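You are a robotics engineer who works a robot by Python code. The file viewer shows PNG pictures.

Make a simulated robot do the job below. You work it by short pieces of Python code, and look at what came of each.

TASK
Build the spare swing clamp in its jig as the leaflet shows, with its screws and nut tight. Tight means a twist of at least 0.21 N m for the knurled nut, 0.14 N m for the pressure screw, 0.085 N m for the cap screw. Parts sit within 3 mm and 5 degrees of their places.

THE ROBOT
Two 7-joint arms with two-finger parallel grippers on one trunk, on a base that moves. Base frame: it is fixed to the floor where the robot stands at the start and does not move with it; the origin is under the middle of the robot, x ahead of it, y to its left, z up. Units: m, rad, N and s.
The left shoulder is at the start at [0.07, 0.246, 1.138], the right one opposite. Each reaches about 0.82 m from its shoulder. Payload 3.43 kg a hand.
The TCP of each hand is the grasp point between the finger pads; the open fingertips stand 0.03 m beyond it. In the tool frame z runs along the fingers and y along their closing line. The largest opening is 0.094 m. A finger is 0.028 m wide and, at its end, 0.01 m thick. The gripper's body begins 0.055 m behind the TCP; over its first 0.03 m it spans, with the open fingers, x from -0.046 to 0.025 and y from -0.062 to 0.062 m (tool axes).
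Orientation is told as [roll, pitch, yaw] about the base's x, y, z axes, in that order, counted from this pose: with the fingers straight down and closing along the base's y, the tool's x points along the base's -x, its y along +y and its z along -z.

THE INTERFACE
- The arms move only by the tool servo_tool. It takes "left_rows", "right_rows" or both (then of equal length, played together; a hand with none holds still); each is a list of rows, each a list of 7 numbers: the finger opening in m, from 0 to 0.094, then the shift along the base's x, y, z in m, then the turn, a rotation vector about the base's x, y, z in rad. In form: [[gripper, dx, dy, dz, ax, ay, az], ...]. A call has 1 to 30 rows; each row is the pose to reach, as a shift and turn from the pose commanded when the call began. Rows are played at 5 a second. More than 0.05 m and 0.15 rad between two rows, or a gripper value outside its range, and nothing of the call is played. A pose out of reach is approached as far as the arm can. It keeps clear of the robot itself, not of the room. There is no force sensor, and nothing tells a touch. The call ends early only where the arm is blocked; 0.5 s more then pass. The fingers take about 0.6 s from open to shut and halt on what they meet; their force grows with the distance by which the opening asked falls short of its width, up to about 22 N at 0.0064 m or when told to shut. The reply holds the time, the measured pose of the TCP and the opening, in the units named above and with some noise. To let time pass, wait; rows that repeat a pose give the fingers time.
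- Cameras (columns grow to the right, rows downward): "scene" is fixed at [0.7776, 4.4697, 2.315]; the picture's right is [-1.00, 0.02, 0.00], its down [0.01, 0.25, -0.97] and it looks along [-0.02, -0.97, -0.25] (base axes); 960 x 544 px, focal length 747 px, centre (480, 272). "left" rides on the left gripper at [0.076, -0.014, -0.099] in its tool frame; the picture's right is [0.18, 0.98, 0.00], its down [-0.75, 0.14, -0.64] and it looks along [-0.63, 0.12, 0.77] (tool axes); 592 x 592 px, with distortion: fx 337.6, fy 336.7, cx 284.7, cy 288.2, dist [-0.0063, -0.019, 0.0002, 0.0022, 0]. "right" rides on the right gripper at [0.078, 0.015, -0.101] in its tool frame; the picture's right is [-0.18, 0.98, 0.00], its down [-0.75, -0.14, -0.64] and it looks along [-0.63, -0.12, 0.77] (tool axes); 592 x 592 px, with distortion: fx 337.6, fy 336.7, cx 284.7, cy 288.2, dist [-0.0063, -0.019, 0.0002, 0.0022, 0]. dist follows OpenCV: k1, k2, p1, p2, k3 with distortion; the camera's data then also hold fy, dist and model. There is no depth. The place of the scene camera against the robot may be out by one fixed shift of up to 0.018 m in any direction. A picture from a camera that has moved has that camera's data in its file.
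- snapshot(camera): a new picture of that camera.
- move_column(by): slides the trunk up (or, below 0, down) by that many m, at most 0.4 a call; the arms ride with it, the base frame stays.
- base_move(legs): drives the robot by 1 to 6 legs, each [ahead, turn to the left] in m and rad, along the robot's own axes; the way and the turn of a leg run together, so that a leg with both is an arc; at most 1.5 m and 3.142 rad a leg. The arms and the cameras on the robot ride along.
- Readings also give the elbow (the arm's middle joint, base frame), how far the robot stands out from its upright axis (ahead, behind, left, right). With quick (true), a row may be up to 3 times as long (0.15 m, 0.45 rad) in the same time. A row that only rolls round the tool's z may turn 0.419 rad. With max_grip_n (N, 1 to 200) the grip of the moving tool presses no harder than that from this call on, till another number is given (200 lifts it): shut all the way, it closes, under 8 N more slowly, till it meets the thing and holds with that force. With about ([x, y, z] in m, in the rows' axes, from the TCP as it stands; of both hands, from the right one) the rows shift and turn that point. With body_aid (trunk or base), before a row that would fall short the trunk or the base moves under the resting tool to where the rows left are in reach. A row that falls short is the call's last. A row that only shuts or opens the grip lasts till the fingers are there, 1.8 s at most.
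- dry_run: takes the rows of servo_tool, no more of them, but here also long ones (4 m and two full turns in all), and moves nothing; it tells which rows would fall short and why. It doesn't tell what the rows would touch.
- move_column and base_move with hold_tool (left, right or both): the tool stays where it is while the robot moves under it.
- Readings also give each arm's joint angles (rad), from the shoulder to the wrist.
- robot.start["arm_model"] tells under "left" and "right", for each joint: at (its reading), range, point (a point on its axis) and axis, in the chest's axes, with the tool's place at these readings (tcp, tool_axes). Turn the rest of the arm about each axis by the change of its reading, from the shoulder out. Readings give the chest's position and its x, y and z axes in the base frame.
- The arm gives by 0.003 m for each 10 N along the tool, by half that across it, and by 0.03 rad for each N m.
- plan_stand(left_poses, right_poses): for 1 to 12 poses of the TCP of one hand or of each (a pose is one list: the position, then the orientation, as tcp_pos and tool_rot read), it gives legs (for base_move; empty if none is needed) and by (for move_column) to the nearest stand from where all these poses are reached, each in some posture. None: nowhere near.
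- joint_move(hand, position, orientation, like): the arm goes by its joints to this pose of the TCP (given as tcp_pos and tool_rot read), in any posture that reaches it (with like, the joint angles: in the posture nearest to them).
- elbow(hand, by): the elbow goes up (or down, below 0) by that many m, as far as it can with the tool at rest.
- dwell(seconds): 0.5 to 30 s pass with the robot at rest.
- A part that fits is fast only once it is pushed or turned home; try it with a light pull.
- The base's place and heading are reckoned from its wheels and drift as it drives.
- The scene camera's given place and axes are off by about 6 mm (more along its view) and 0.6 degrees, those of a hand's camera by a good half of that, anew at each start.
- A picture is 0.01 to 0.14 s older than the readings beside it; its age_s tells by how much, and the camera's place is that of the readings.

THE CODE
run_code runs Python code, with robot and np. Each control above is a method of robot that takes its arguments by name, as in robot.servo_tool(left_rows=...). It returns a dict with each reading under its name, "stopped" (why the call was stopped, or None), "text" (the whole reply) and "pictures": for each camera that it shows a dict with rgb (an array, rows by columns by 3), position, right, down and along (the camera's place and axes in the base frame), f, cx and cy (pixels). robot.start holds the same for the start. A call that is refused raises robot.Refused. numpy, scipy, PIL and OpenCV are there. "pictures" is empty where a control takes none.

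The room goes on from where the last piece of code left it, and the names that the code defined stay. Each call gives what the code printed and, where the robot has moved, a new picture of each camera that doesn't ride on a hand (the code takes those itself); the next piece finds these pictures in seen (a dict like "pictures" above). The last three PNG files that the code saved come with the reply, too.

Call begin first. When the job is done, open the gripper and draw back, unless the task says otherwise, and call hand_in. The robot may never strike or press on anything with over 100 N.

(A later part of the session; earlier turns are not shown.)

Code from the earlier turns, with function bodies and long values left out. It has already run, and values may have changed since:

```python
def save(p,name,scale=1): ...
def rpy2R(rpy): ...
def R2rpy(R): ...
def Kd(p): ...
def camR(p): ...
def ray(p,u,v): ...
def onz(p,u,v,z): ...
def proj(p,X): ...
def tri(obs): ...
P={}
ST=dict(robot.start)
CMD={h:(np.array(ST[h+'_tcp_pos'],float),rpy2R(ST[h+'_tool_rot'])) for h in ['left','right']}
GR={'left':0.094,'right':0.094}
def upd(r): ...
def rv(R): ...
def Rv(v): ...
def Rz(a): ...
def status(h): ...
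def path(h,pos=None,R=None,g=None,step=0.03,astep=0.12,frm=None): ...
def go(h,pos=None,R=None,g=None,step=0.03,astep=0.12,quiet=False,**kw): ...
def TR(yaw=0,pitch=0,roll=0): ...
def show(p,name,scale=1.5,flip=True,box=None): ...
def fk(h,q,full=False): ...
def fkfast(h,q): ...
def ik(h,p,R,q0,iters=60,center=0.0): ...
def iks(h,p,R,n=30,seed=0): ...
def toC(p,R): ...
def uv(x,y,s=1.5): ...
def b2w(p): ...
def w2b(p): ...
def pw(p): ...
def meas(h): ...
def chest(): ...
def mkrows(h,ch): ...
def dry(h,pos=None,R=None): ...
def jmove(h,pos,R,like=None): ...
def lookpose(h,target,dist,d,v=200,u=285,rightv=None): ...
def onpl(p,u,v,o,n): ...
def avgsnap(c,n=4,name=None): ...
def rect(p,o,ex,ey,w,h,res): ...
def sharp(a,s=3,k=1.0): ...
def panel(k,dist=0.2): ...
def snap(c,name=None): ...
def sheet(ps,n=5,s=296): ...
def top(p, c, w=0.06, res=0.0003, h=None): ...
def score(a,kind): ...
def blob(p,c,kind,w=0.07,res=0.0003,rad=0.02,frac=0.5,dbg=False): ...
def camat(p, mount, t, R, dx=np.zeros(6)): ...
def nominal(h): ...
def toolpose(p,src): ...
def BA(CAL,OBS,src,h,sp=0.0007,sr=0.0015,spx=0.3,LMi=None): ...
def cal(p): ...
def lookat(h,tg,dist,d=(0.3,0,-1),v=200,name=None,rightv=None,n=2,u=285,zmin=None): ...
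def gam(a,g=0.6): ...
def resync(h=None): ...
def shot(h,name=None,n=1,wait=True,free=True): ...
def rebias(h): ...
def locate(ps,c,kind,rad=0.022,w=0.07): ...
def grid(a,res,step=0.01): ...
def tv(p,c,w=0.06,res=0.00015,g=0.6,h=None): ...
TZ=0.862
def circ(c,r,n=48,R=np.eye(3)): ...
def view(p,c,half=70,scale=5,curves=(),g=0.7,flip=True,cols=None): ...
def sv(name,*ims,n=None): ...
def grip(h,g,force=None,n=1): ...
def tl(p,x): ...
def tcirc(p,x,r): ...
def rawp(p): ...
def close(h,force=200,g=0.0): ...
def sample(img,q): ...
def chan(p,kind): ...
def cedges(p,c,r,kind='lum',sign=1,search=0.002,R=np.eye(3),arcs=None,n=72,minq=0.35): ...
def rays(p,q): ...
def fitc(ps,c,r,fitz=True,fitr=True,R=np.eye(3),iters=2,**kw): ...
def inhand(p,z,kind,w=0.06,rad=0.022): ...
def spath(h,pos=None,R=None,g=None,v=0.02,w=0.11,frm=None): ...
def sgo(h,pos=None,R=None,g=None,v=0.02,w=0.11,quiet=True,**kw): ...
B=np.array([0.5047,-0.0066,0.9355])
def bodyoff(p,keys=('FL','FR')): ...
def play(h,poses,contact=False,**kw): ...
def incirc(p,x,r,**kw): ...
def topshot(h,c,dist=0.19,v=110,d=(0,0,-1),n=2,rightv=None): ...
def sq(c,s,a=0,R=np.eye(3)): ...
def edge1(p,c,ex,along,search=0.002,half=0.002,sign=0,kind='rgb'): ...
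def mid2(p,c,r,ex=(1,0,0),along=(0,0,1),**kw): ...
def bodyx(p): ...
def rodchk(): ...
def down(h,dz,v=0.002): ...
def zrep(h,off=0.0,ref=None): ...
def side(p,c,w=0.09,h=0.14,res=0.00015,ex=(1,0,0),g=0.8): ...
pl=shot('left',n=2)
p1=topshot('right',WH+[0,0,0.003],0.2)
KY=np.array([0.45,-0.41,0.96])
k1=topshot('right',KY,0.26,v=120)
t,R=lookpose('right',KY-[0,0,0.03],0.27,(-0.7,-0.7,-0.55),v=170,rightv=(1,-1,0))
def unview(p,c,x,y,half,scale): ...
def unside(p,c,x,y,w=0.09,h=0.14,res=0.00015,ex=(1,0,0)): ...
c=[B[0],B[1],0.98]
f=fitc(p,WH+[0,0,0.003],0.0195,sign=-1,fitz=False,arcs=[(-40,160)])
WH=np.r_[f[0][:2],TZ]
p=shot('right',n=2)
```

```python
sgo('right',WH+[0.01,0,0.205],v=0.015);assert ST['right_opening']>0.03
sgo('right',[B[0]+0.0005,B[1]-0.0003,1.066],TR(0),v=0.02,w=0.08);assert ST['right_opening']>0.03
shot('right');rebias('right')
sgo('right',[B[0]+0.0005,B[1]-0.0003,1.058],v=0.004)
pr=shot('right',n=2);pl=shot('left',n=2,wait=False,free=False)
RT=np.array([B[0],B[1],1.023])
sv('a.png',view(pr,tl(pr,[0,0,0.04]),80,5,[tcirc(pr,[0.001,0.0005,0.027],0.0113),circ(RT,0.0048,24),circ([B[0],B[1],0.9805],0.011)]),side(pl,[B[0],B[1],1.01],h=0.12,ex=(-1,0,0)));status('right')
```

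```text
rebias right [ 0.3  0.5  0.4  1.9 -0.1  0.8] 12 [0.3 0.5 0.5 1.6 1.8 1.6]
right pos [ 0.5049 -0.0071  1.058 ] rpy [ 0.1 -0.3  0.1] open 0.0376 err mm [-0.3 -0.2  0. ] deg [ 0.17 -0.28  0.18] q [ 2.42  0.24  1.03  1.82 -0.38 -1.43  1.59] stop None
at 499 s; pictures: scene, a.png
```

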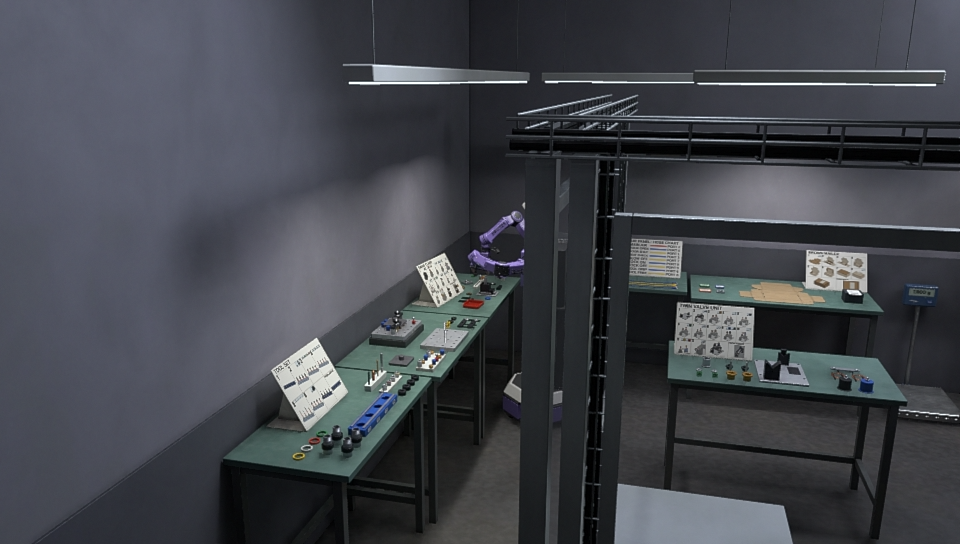

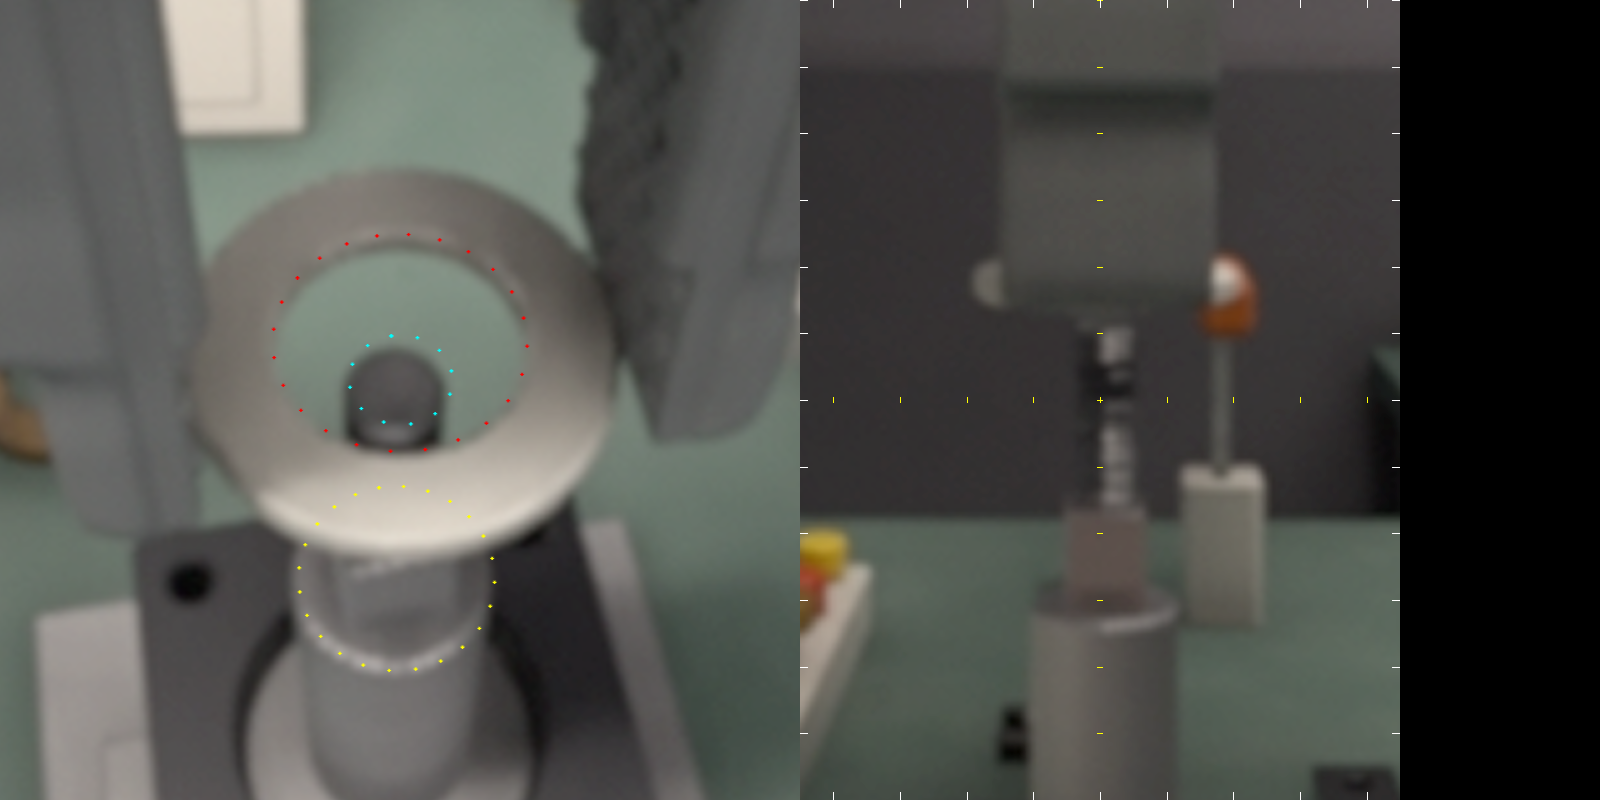

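```python
sgo('right',[CMD['right'][0][0]+0.0003,CMD['right'][0][1],1.0165],v=0.006)
def ringchk(h,rin,rout,zt,zs=0.968,xt=0.0,show_=True,kin=dict()):
    o='left' if h=='right' else 'right'
    ph=shot(h,n=2,free=False);po=shot(o,n=2,wait=False,free=False)
    c=tl(ph,[xt,0,zt])
    ry=mid2(ph,c,rin,ex=(0,1,0),along=(1,0,0),half=0.001,search=0.0015,**kin)
    sy=mid2(ph,[B[0],B[1],zs],0.011,ex=(0,1,0),half=0.003,search=0.0015)
    rx=mid2(po,c,rout,half=0.0008,search=0.002)
    sx=mid2(po,[B[0],B[1],zs],0.011,half=0.003,search=0.002)
    e=np.array([c[0]+rx[0]-B[0]-sx[0],c[1]+ry[0]-B[1]-sy[0]])
    print('e',(e*1000).round(2),'dias',(np.array([ry[1],sy[1],rx[1],sx[1]])*1000).round(1),'z',round(ph['tool'][0][2],4),'cmd',CMD[h][0])
    if show_: sv('a.png',view(ph,c,70,5,[circ(c+[0,ry[0],0],ry[1]/2),circ([B[0],B[1]+sy[0],zs],0.011)]),side(po,[B[0],B[1],c[2]-0.01],h=0.07,w=0.07,res=0.0001,ex=(-1,0,0) if o=='left' else (1,0,0)))
    return e
e=ringchk('right',0.0113,0.0195,0.0295,zs=0.960)
```

```text
e [ 1.37 -0.86] dias [23.  24.5 35.2 22.4] z 1.0167 cmd [ 0.5055 -0.0069  1.0165]
at 502 s; pictures: scene, a.png
```

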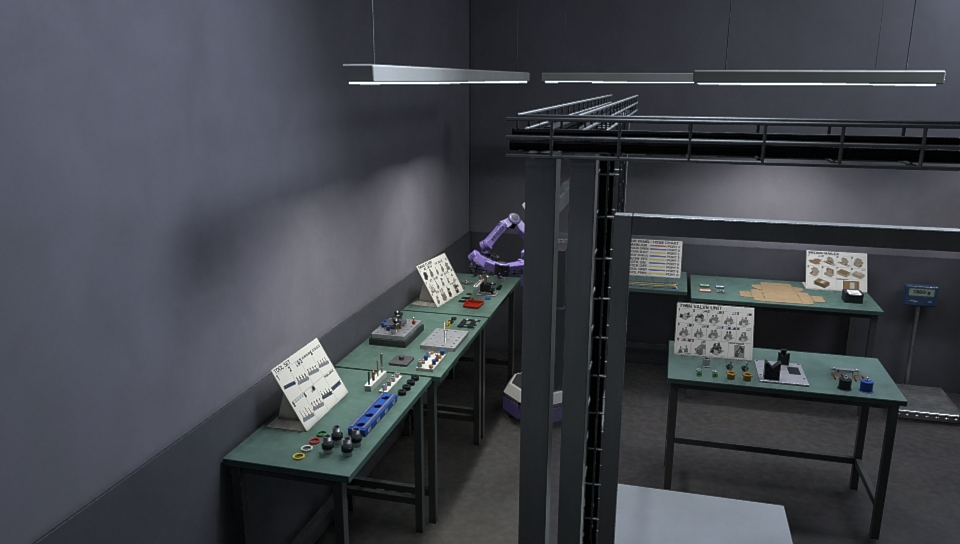

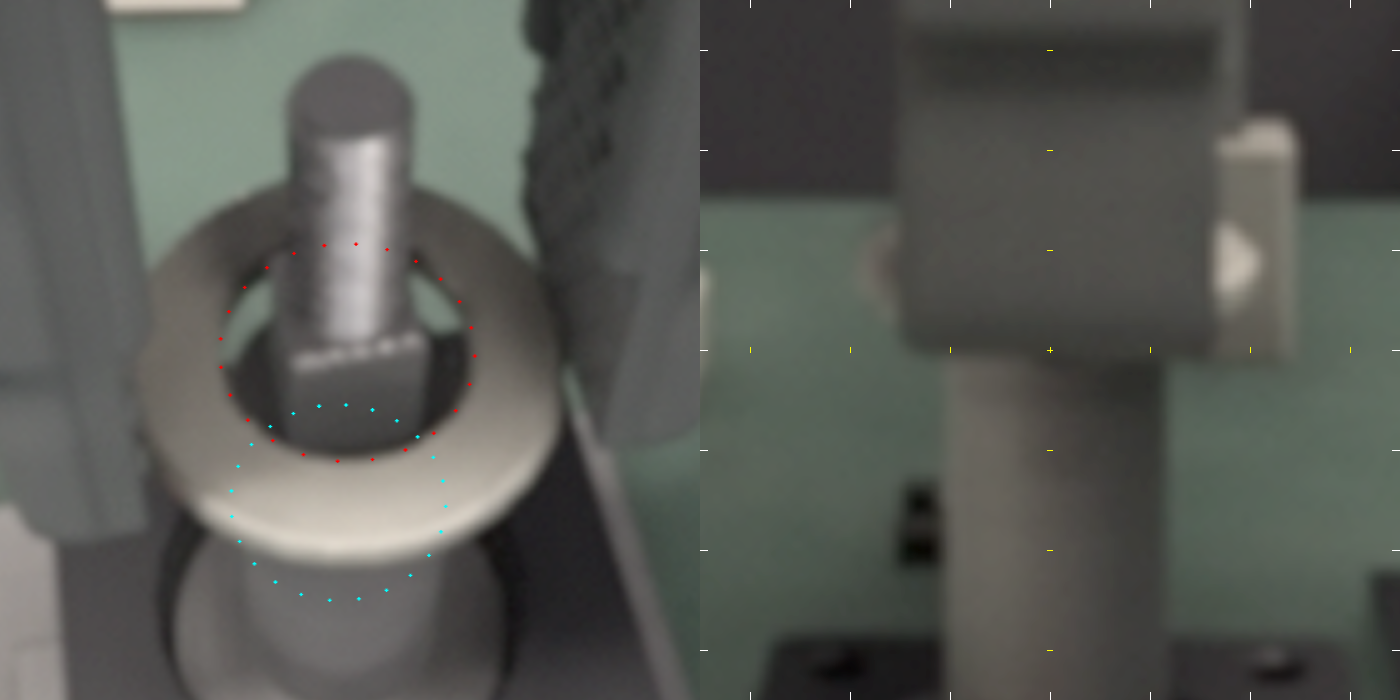

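```python
def alignchk(h,xin,yin,zt,zs=0.960,zthr=1.014,rin=0.0113,half=70):
    """xin,yin: held part's centre in tool frame; x from finger edges in the side view, y from the thread in the hand view"""
    o='left' if h=='right' else 'right';s=1 if o=='left' else -1
    ph=shot(h,n=2,free=False);po=shot(o,n=2,wait=False,free=False)
    t=ph['tool'][0];c=tl(ph,[xin,yin,zt])
    fy=t[1]+s*(ST[h+'_opening']/2+0.007)
    fx=mid2(po,[t[0],fy,t[2]-0.024],0.014,half=0.002,search=0.0025)
    sx=mid2(po,[B[0],B[1],zs],0.011,half=0.003,search=0.002)
    ty=mid2(ph,[B[0],B[1],zthr],0.0047,ex=(0,1,0),half=0.003,search=0.002)
    e=np.array([c[0]+fx[0]-B[0]-sx[0],c[1]-B[1]-ty[0]])
    print('e',(e*1000).round(2),'w',(np.array([fx[1],sx[1],ty[1]])*1000).round(1),'z',round(t[2],4),'cmd',CMD[h][0],'open',ST[h+'_opening'])
    sv('a.png',view(ph,c,half,5,[circ(c,rin),circ([B[0],B[1]+ty[0],1.0215],0.0047,24)]),side(po,[B[0],B[1],c[2]-0.01],h=0.07,w=0.07,res=0.0001,ex=(-s,0,0)))
    return e
e=alignchk('right',0.0003,0.0003,0.029)
def nudge(h,e,gain=0.8,dz=0.0):
    # small shifts are swallowed by stiction, so go by way of a short lift
    p0=CMD[h][0];p1=p0-np.r_[np.array(e)*gain,0]+[0,0,dz]
    play(h,[(GR[h],p1+[0,0,0.002],CMD[h][1]),(GR[h],p1,CMD[h][1])])
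for i in range(2):
    if np.abs(e).max()<0.0003:break
    nudge('right',e);e=alignchk('right',0.0003,0.0003,0.029)
```

```text
e [ 0.04 -1.1 ] w [29.6 22.4  7.7] z 1.0167 cmd [ 0.5055 -0.0069  1.0165] open 0.0376
e [ 0.17 -0.93] w [29.4 22.4  7.7] z 1.016 cmd [ 0.5055 -0.006   1.0165] open 0.0376
e [0.24 0.29] w [29.5 22.4  7.8] z 1.0161 cmd [ 0.5053 -0.0053  1.0165] open 0.0376
at 505 s; pictures: scene, a.png
```

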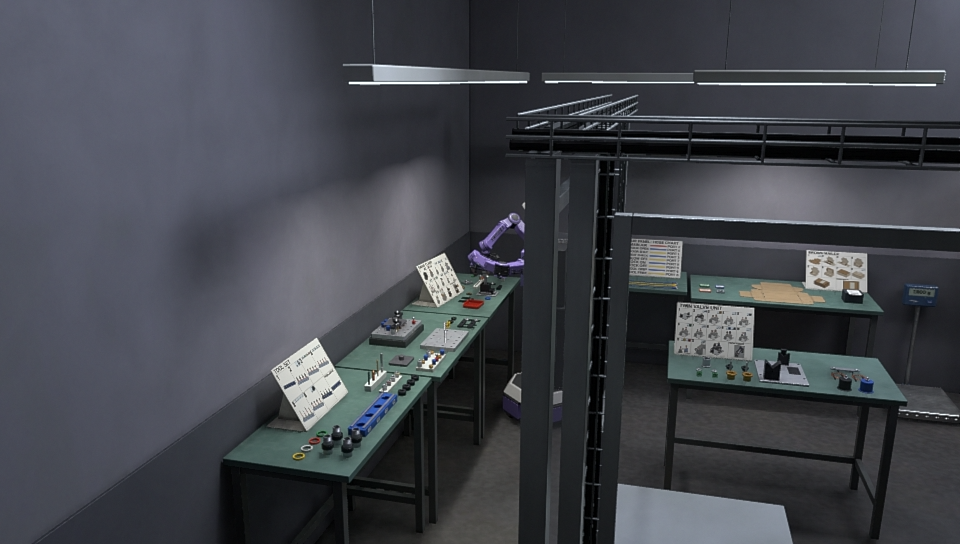

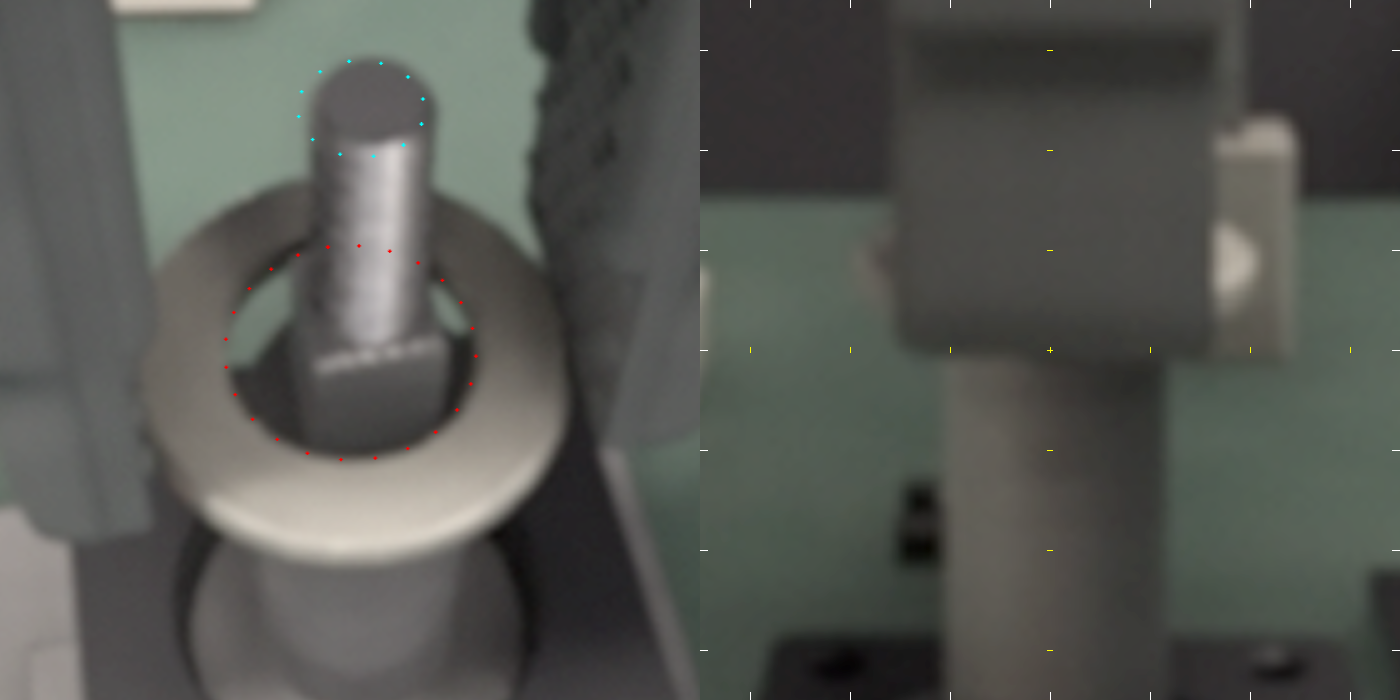

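```python
def alignchk(h,xin,yin,zt,zs=0.960,zthr=1.0195,rin=0.0113,half=70):
    o='left' if h=='right' else 'right';s=1 if o=='left' else -1
    ph=shot(h,n=2,free=False);po=shot(o,n=2,wait=False,free=False)
    t=ph['tool'][0];c=tl(ph,[xin,yin,zt])
    fy=t[1]+s*(ST[h+'_opening']/2+0.007)
    fx=mid2(po,[t[0],fy,t[2]-0.024],0.014,half=0.002,search=0.0025)
    sx=mid2(po,[B[0],B[1],zs],0.011,half=0.003,search=0.002)
    ty=mid2(ph,[B[0],B[1],zthr],0.0047,ex=(0,1,0),half=0.0015,search=0.002,kind='green',sign=1)
    e=np.array([c[0]+fx[0]-B[0]-sx[0],c[1]-B[1]-ty[0]])
    print('e',(e*1000).round(2),'w',(np.array([fx[1],sx[1],ty[1]])*1000).round(1),'z',round(t[2],4),'cmd',CMD[h][0],'open',ST[h+'_opening'])
    sv('a.png',view(ph,c,half,5,[circ(c,rin),circ([B[0],B[1]+ty[0],1.0215],0.0047,24)]),side(po,[B[0],B[1],c[2]-0.01],h=0.07,w=0.07,res=0.0001,ex=(-s,0,0)))
    return e
e=alignchk('right',0.0003,0.0003,0.029)
for i in range(3):
    if np.abs(e).max()<0.00035:break
    nudge('right',e);e=alignchk('right',0.0003,0.0003,0.029)
```

```text
e [0.14 1.25] w [29.3 22.4  9.7] z 1.0161 cmd [ 0.5053 -0.0053  1.0165] open 0.0376
e [0.1  0.45] w [30.  22.4  9.7] z 1.0172 cmd [ 0.5052 -0.0063  1.0165] open 0.0376
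e [0.05 0.52] w [29.4 22.4  9.6] z 1.017 cmd [ 0.5051 -0.0066  1.0165] open 0.0376
e [0.14 0.14] w [29.8 22.3  9.8] z 1.0168 cmd [ 0.5051 -0.0071  1.0165] open 0.0376
at 509 s; pictures: scene, a.png
```

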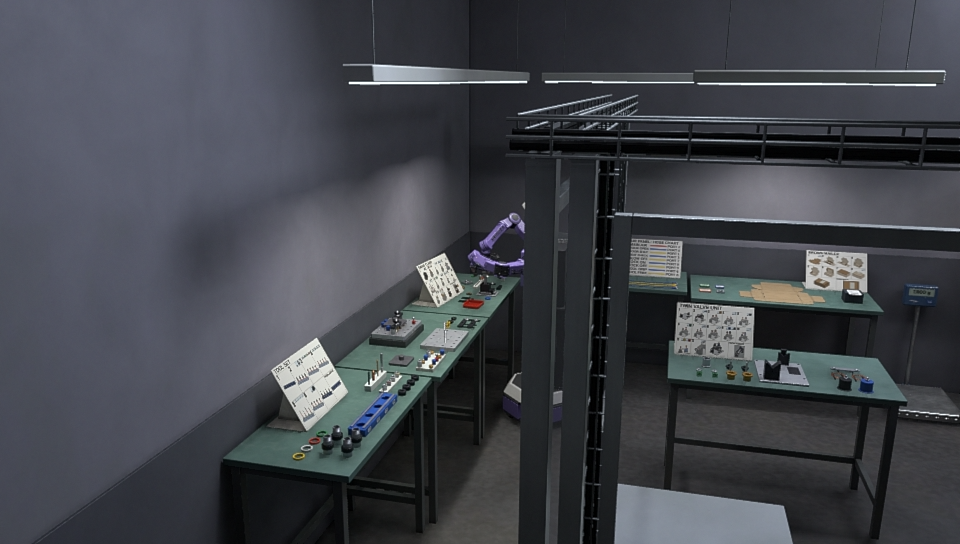

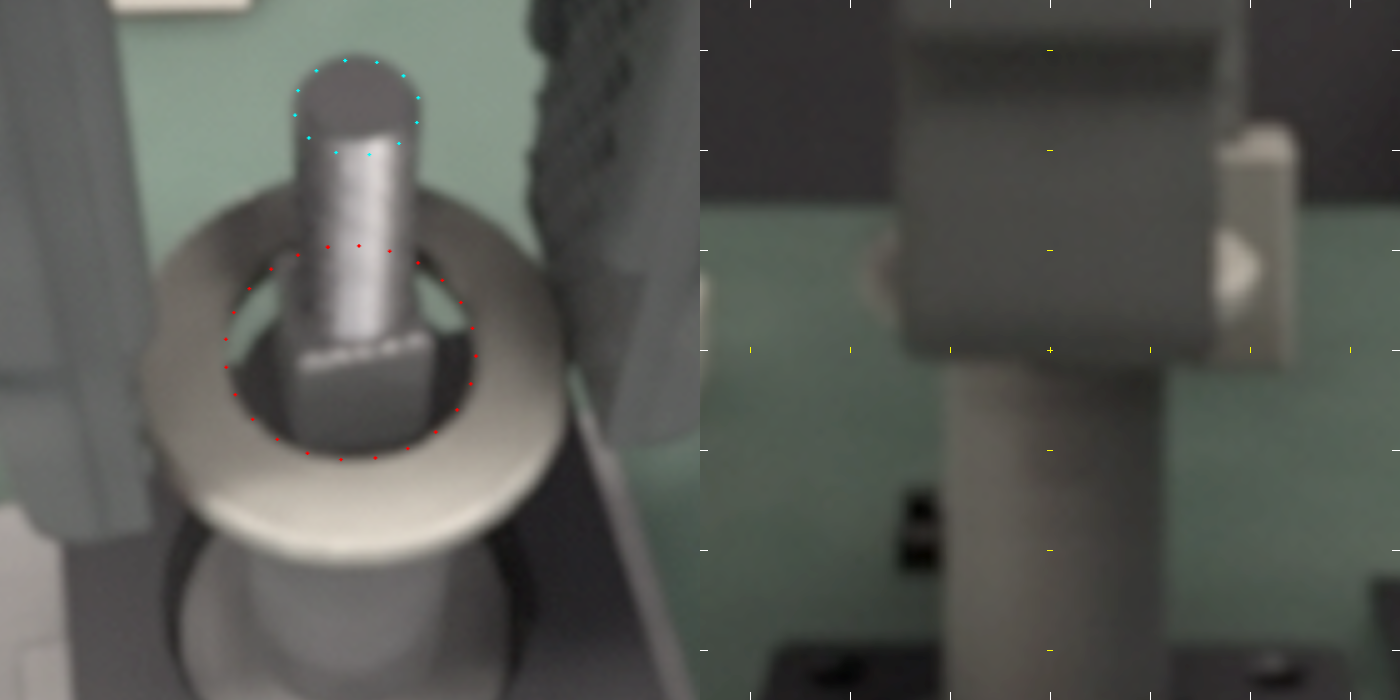

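```python
play('right',path('right',CMD['right'][0]+[0.0005,0,-0.012],step=0.0015),contact=True)
e=alignchk('right',0.0009,0.0003,0.029,zs=0.950)
```

```text
e [-0.08 -0.23] w [30.3 21.8  9.8] z 1.0048 cmd [ 0.5056 -0.0071  1.0045] open 0.0376
at 512 s; pictures: scene, a.png
```

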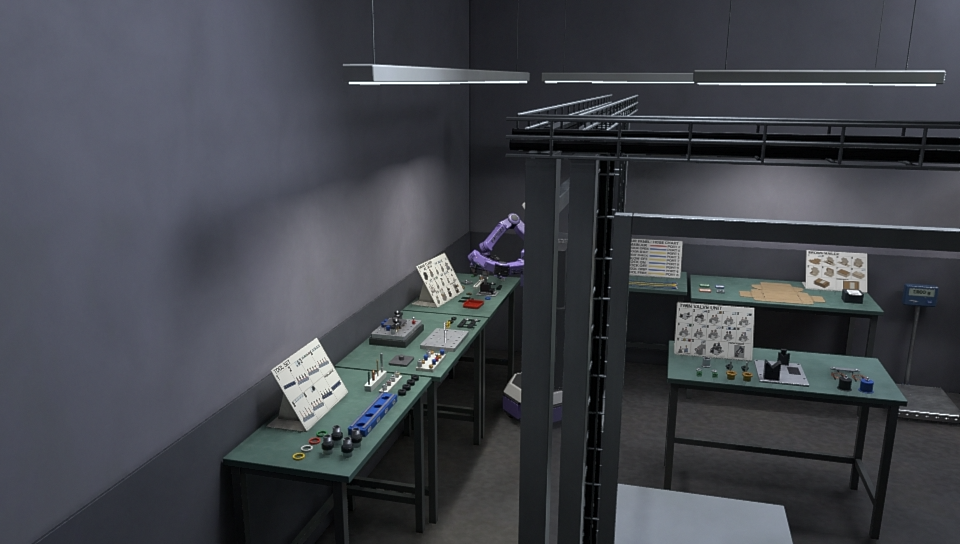

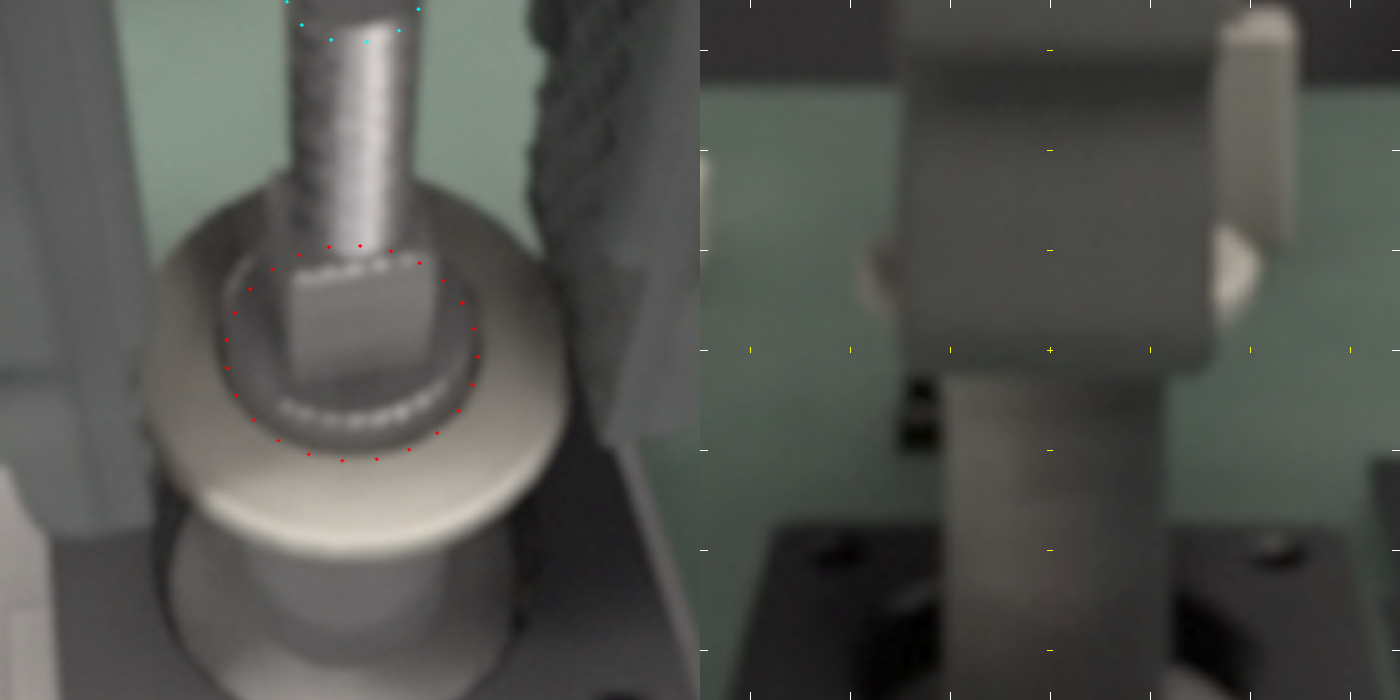

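```python
down('right',CMD['right'][0][2]-0.9725,v=0.003);p=zrep('right',0.030)
a=view(p,tl(p,[0,0,0.02]),90,4)
grip('right',0.056);upd(robot.dwell(seconds=0.5))
p=shot('right',n=2,free=False);pl=shot('left',n=2,wait=False,free=False)
sv('a.png',a,view(p,tl(p,[0,0,0.03]),90,4,[circ(B,0.0205)]))
sgo('right',[B[0],B[1],1.07],v=0.015)
pl=shot('left',n=2,free=False);sv('b.png',side(pl,[B[0],B[1],0.95],h=0.07,w=0.08,res=0.0001,ex=(-1,0,0)),side(P['rod_side'],[B[0],B[1],0.95],h=0.07,w=0.08,res=0.0001))
```

```text
z meas 6.7 cmd 7.0 dxy [0.5 0.3] open 0.0376
at 519 s; pictures: scene, a.png, b.png
```

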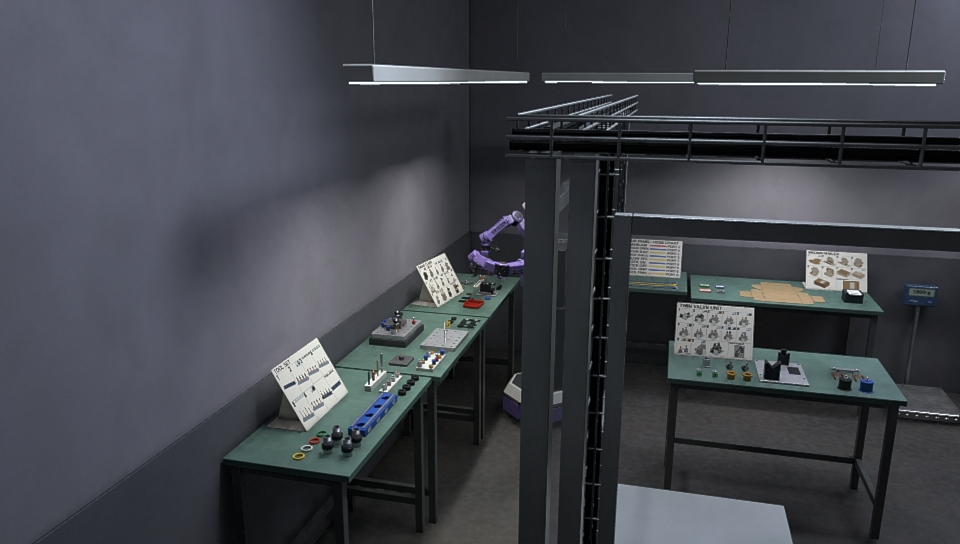

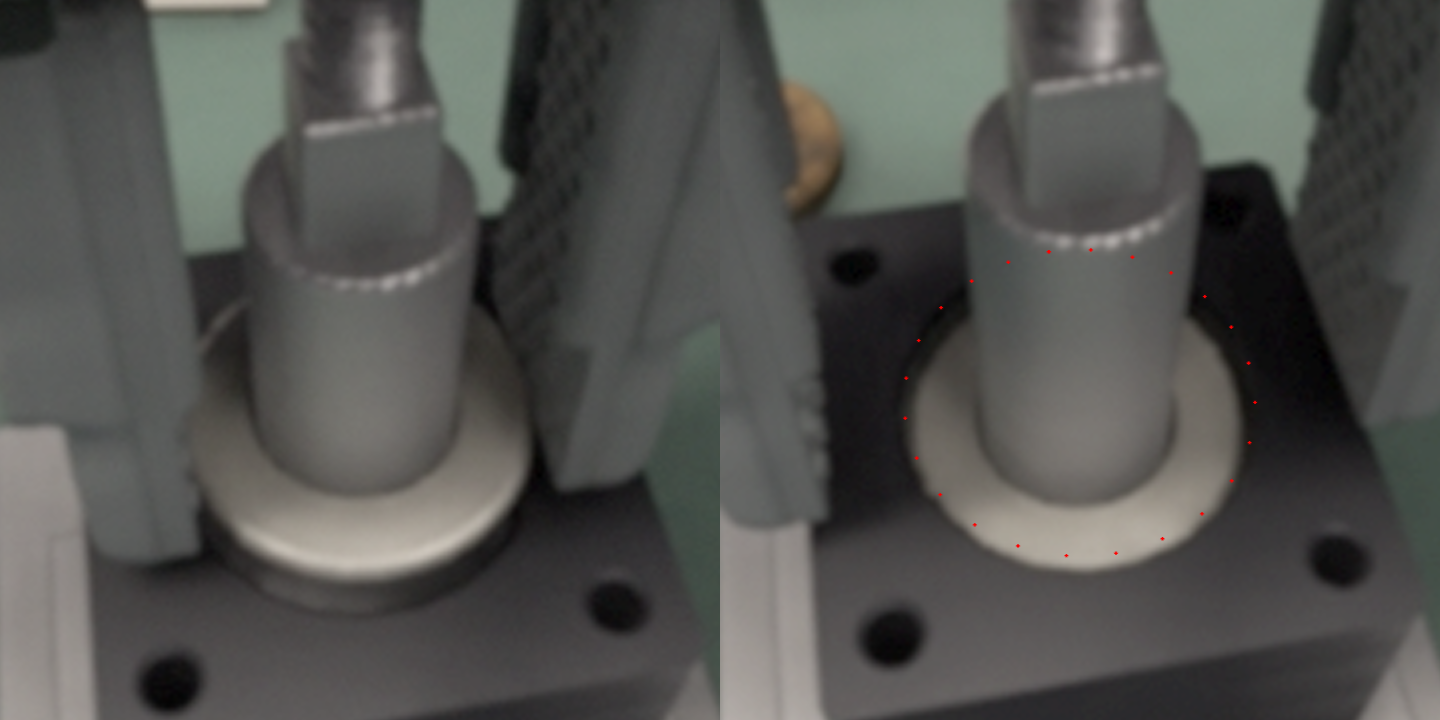

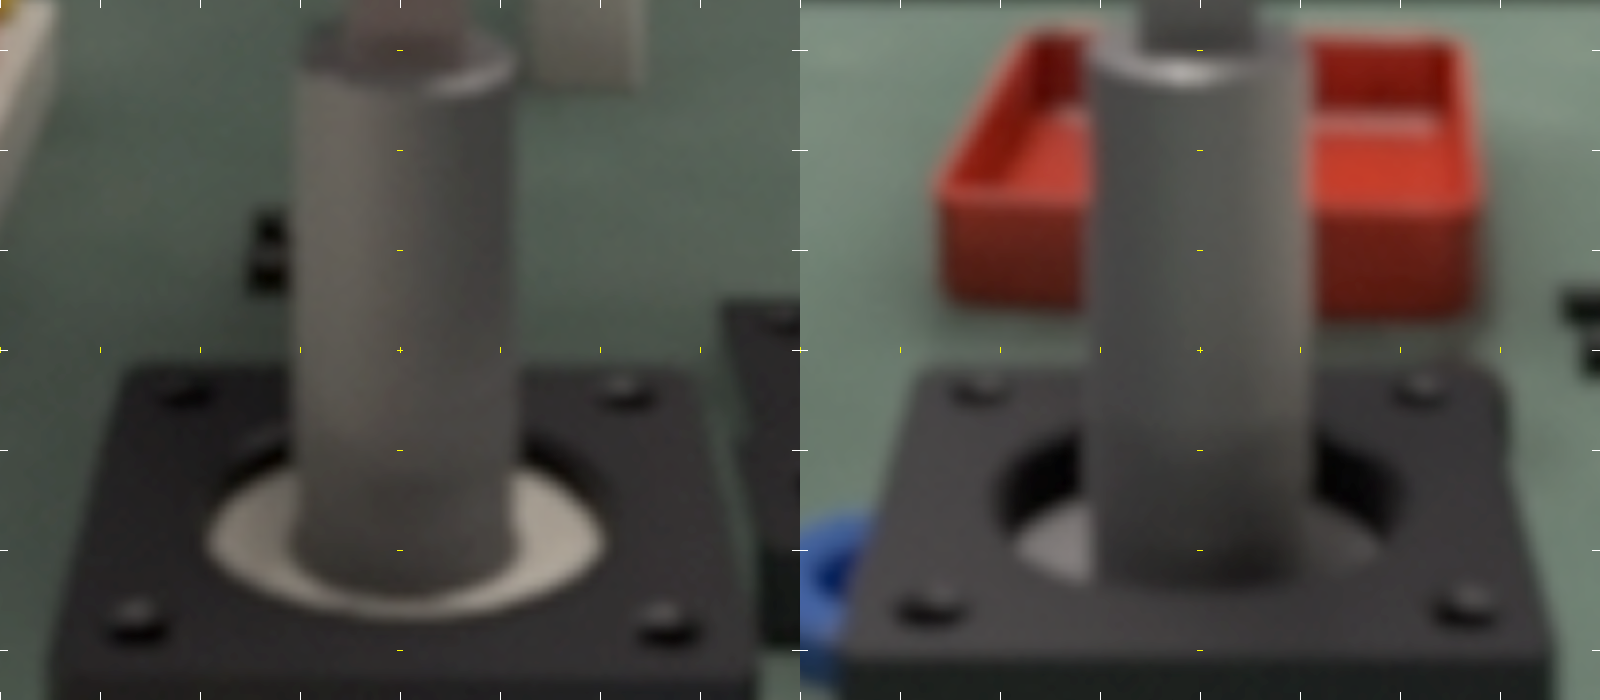

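```python
sgo('left',[0.5,0.2,1.08],TR(-60,-10),v=0.03,w=0.14);sgo('left',[0.5,0.16,1.05],TR(0),v=0.03,w=0.14)
t,R=lookpose('right',B+[0,0,0.035],0.28,(0.0,1,-0.35),v=170,rightv=(-1,0,0));print(dry('right',t,R));OBSR=(t,R)
sgo('right',[0.51,-0.17,1.08],TR(30),v=0.03,w=0.14);sgo('right',[0.51,-0.2,1.08],TR(70,-20),g=0.094,v=0.03,w=0.14);sgo('right',*OBSR,v=0.03,w=0.14)
BL=np.array([0.4587,0.116,TZ])
p1=topshot('left',BL+[0,0,0.008],0.21)
sgo('left',BL+[0,0,0.1],TR(0),g=0.054);sgo('left',BL+[0,0,0.055]);p=shot('left',n=2)
f=fitc([p1,p],BL+[0,0,0.008],0.0195,kind='blue',sign=-1,arcs=[(-80,80)],search=0.003);print(f)
print(fitc(p1,f[0],0.0195,kind='blue',sign=-1,fitz=False),fitc(p1,f[0],0.0115,kind='blue',sign=1,fitz=False))
sv('a.png',view(p1,BL,60,6,[circ(f[0],f[1])]),view(p,BL,60,6,[circ(f[0],f[1]),circ([f[0][0],f[0][1],TZ],f[1])]));rebias('left')
```

```text
every row is in reach
(array([0.4582, 0.1158, 0.8689]), np.float64(0.01993569146768094), 0.072, 66)
(array([0.4583, 0.1159, 0.8689]), np.float64(0.019850962090514106), 0.04, 72) (array([0.4583, 0.1158, 0.8689]), np.float64(0.01094199733333116), 0.031, 72)
rebias left [ 0.2  0.1  0.1  0.3  0.2 -0.7] 12 [0.5 0.5 0.4 2.4 1.7 1.5]
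at 536 s; pictures: scene, a.png
```

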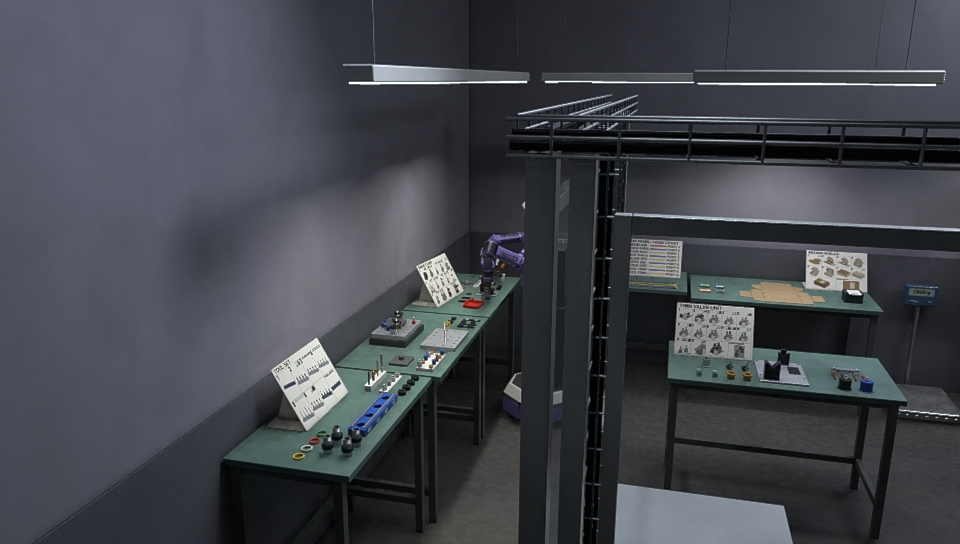

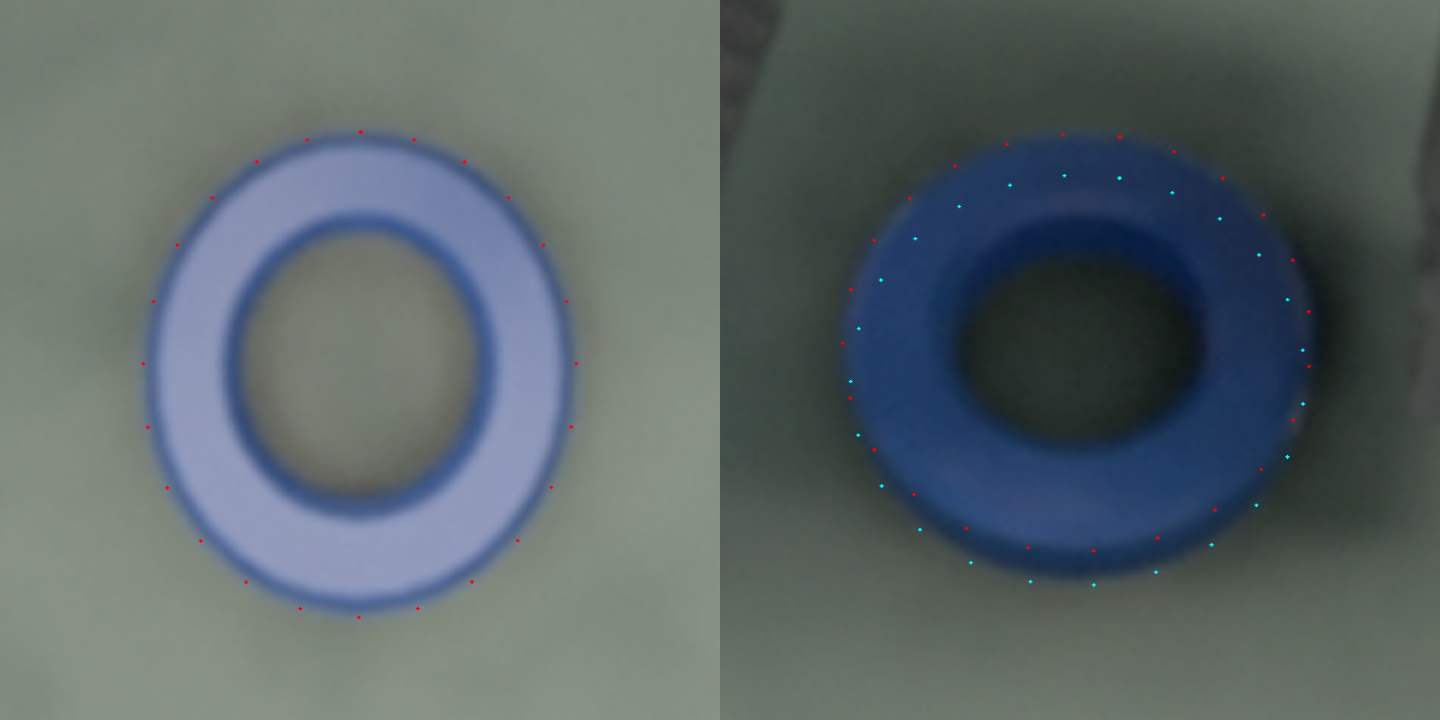

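```python
BL=np.array([0.4582,0.1158,TZ])
sgo('left',BL+[0,0,0.0315],v=0.006)
print(close('left'))
sgo('left',BL+[0,0,0.04],v=0.003);p=shot('left',n=2);print(ST['left_opening'],inhand(p,0.0275,'blue'))
assert ST['left_opening']>0.03
sgo('left',BL+[0,0,0.205],v=0.015);sgo('left',[B[0],B[1],1.067],v=0.02);shot('left')
sgo('left',[B[0],B[1],1.017],v=0.006)
e=alignchk('left',0.0,0.0,0.0275)
```

```text
0.0382
0.0382 (array([ 0.39,  0.46, 27.5 ]), np.float64(41.07))
e [ 1.16 -1.6 ] w [31.9 23.1 11.8] z 1.017 cmd [ 0.5047 -0.0066  1.017 ] open 0.0382
at 551 s; pictures: scene, a.png
```

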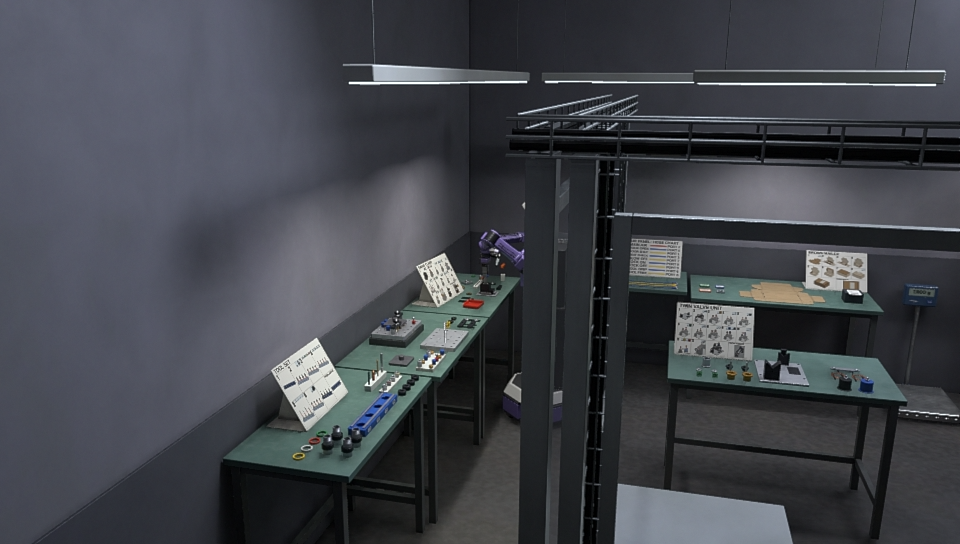

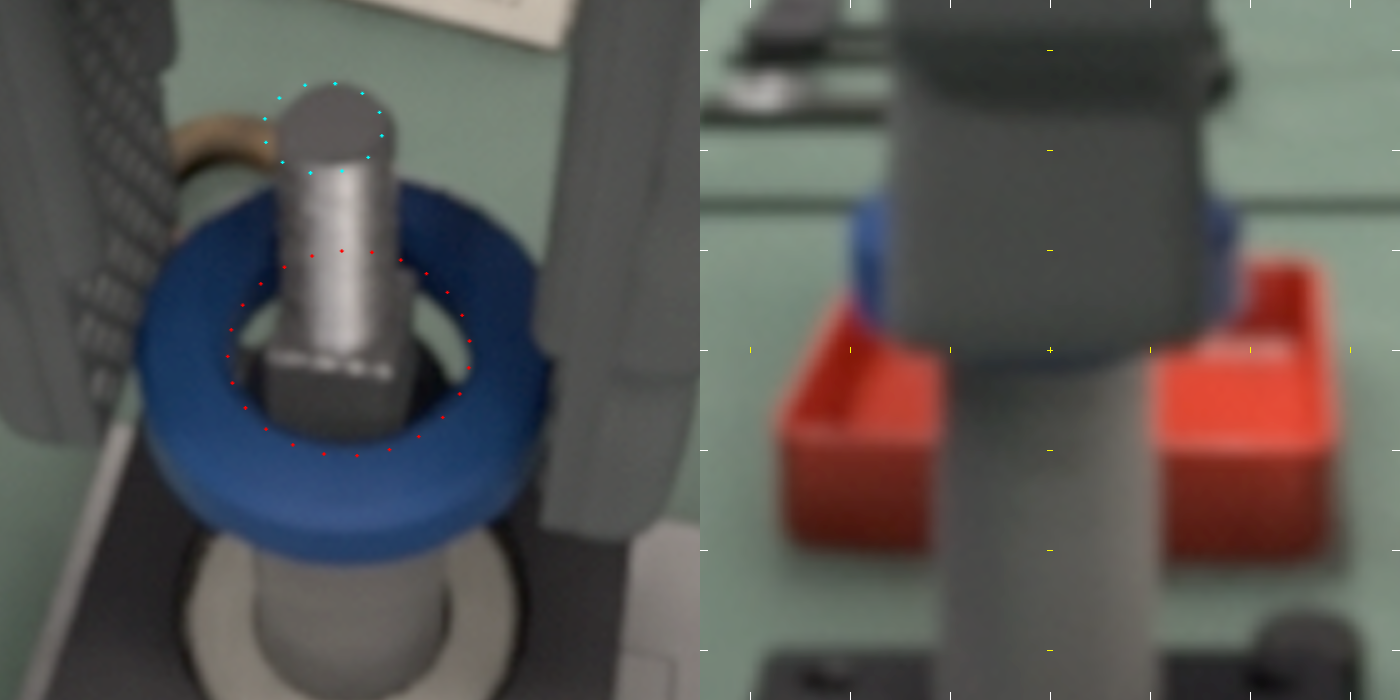

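```python
play('left',path('left',CMD['left'][0]+[0.0002,0.0004,-0.014],step=0.0015),contact=True)
e=alignchk('left',0.0,0.0,0.0275,zs=0.95)
```

```text
e [-0.92  0.1 ] w [33.7 21.6  9.8] z 1.0031 cmd [ 0.5049 -0.0062  1.003 ] open 0.0382
at 554 s; pictures: scene, a.png
```

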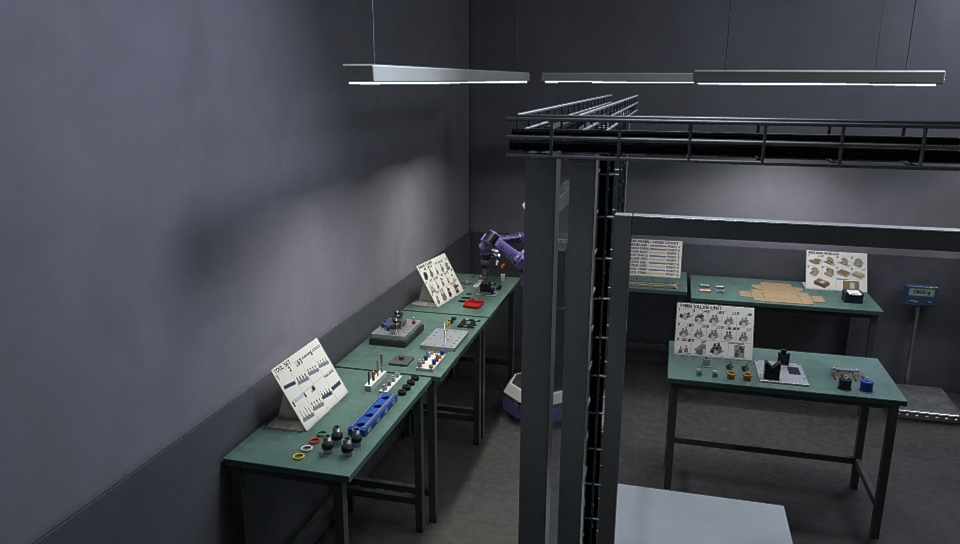

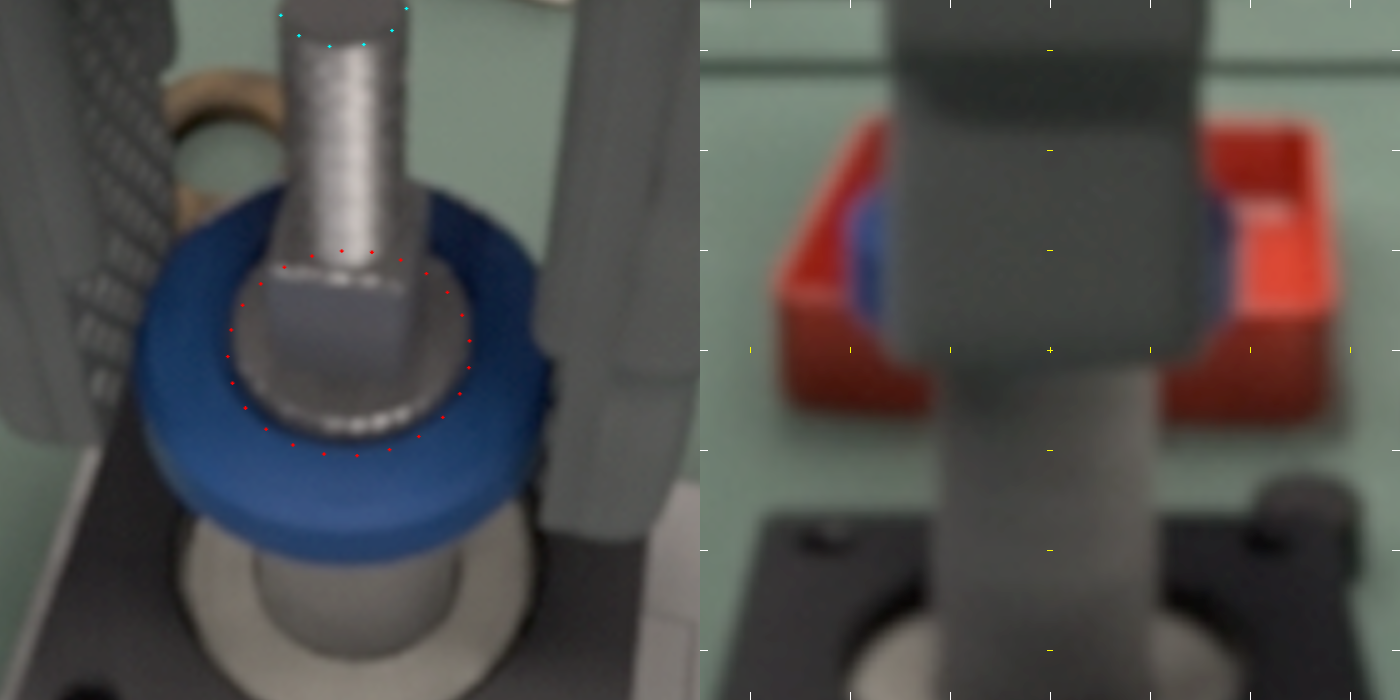

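```python
down('left',CMD['left'][0][2]-0.972,v=0.003);p=zrep('left',0.0315)
grip('left',0.056);upd(robot.dwell(seconds=0.5))
sgo('left',[B[0],B[1],1.07],v=0.015);p=shot('left',n=2)
pr=shot('right',n=3,free=False);P['blue_side']=pr
f=fitc([p,pr],B+[0,0,0.004],0.0195,kind='blue',sign=-1,arcs=[(20,70),(110,160)],search=0.003);print(f)
sv('a.png',side(pr,[B[0],B[1],0.95],h=0.07,w=0.08,res=0.0001),view(p,B,70,5,[circ(B,0.0205)]))
```

```text
z meas 5.7 cmd 5.0 dxy [ 0.2 -0.5] open 0.0382
(array([ 0.5043, -0.0068,  0.9412]), np.float64(0.019738025358309205), 0.116, 27)
at 561 s; pictures: scene, a.png
```

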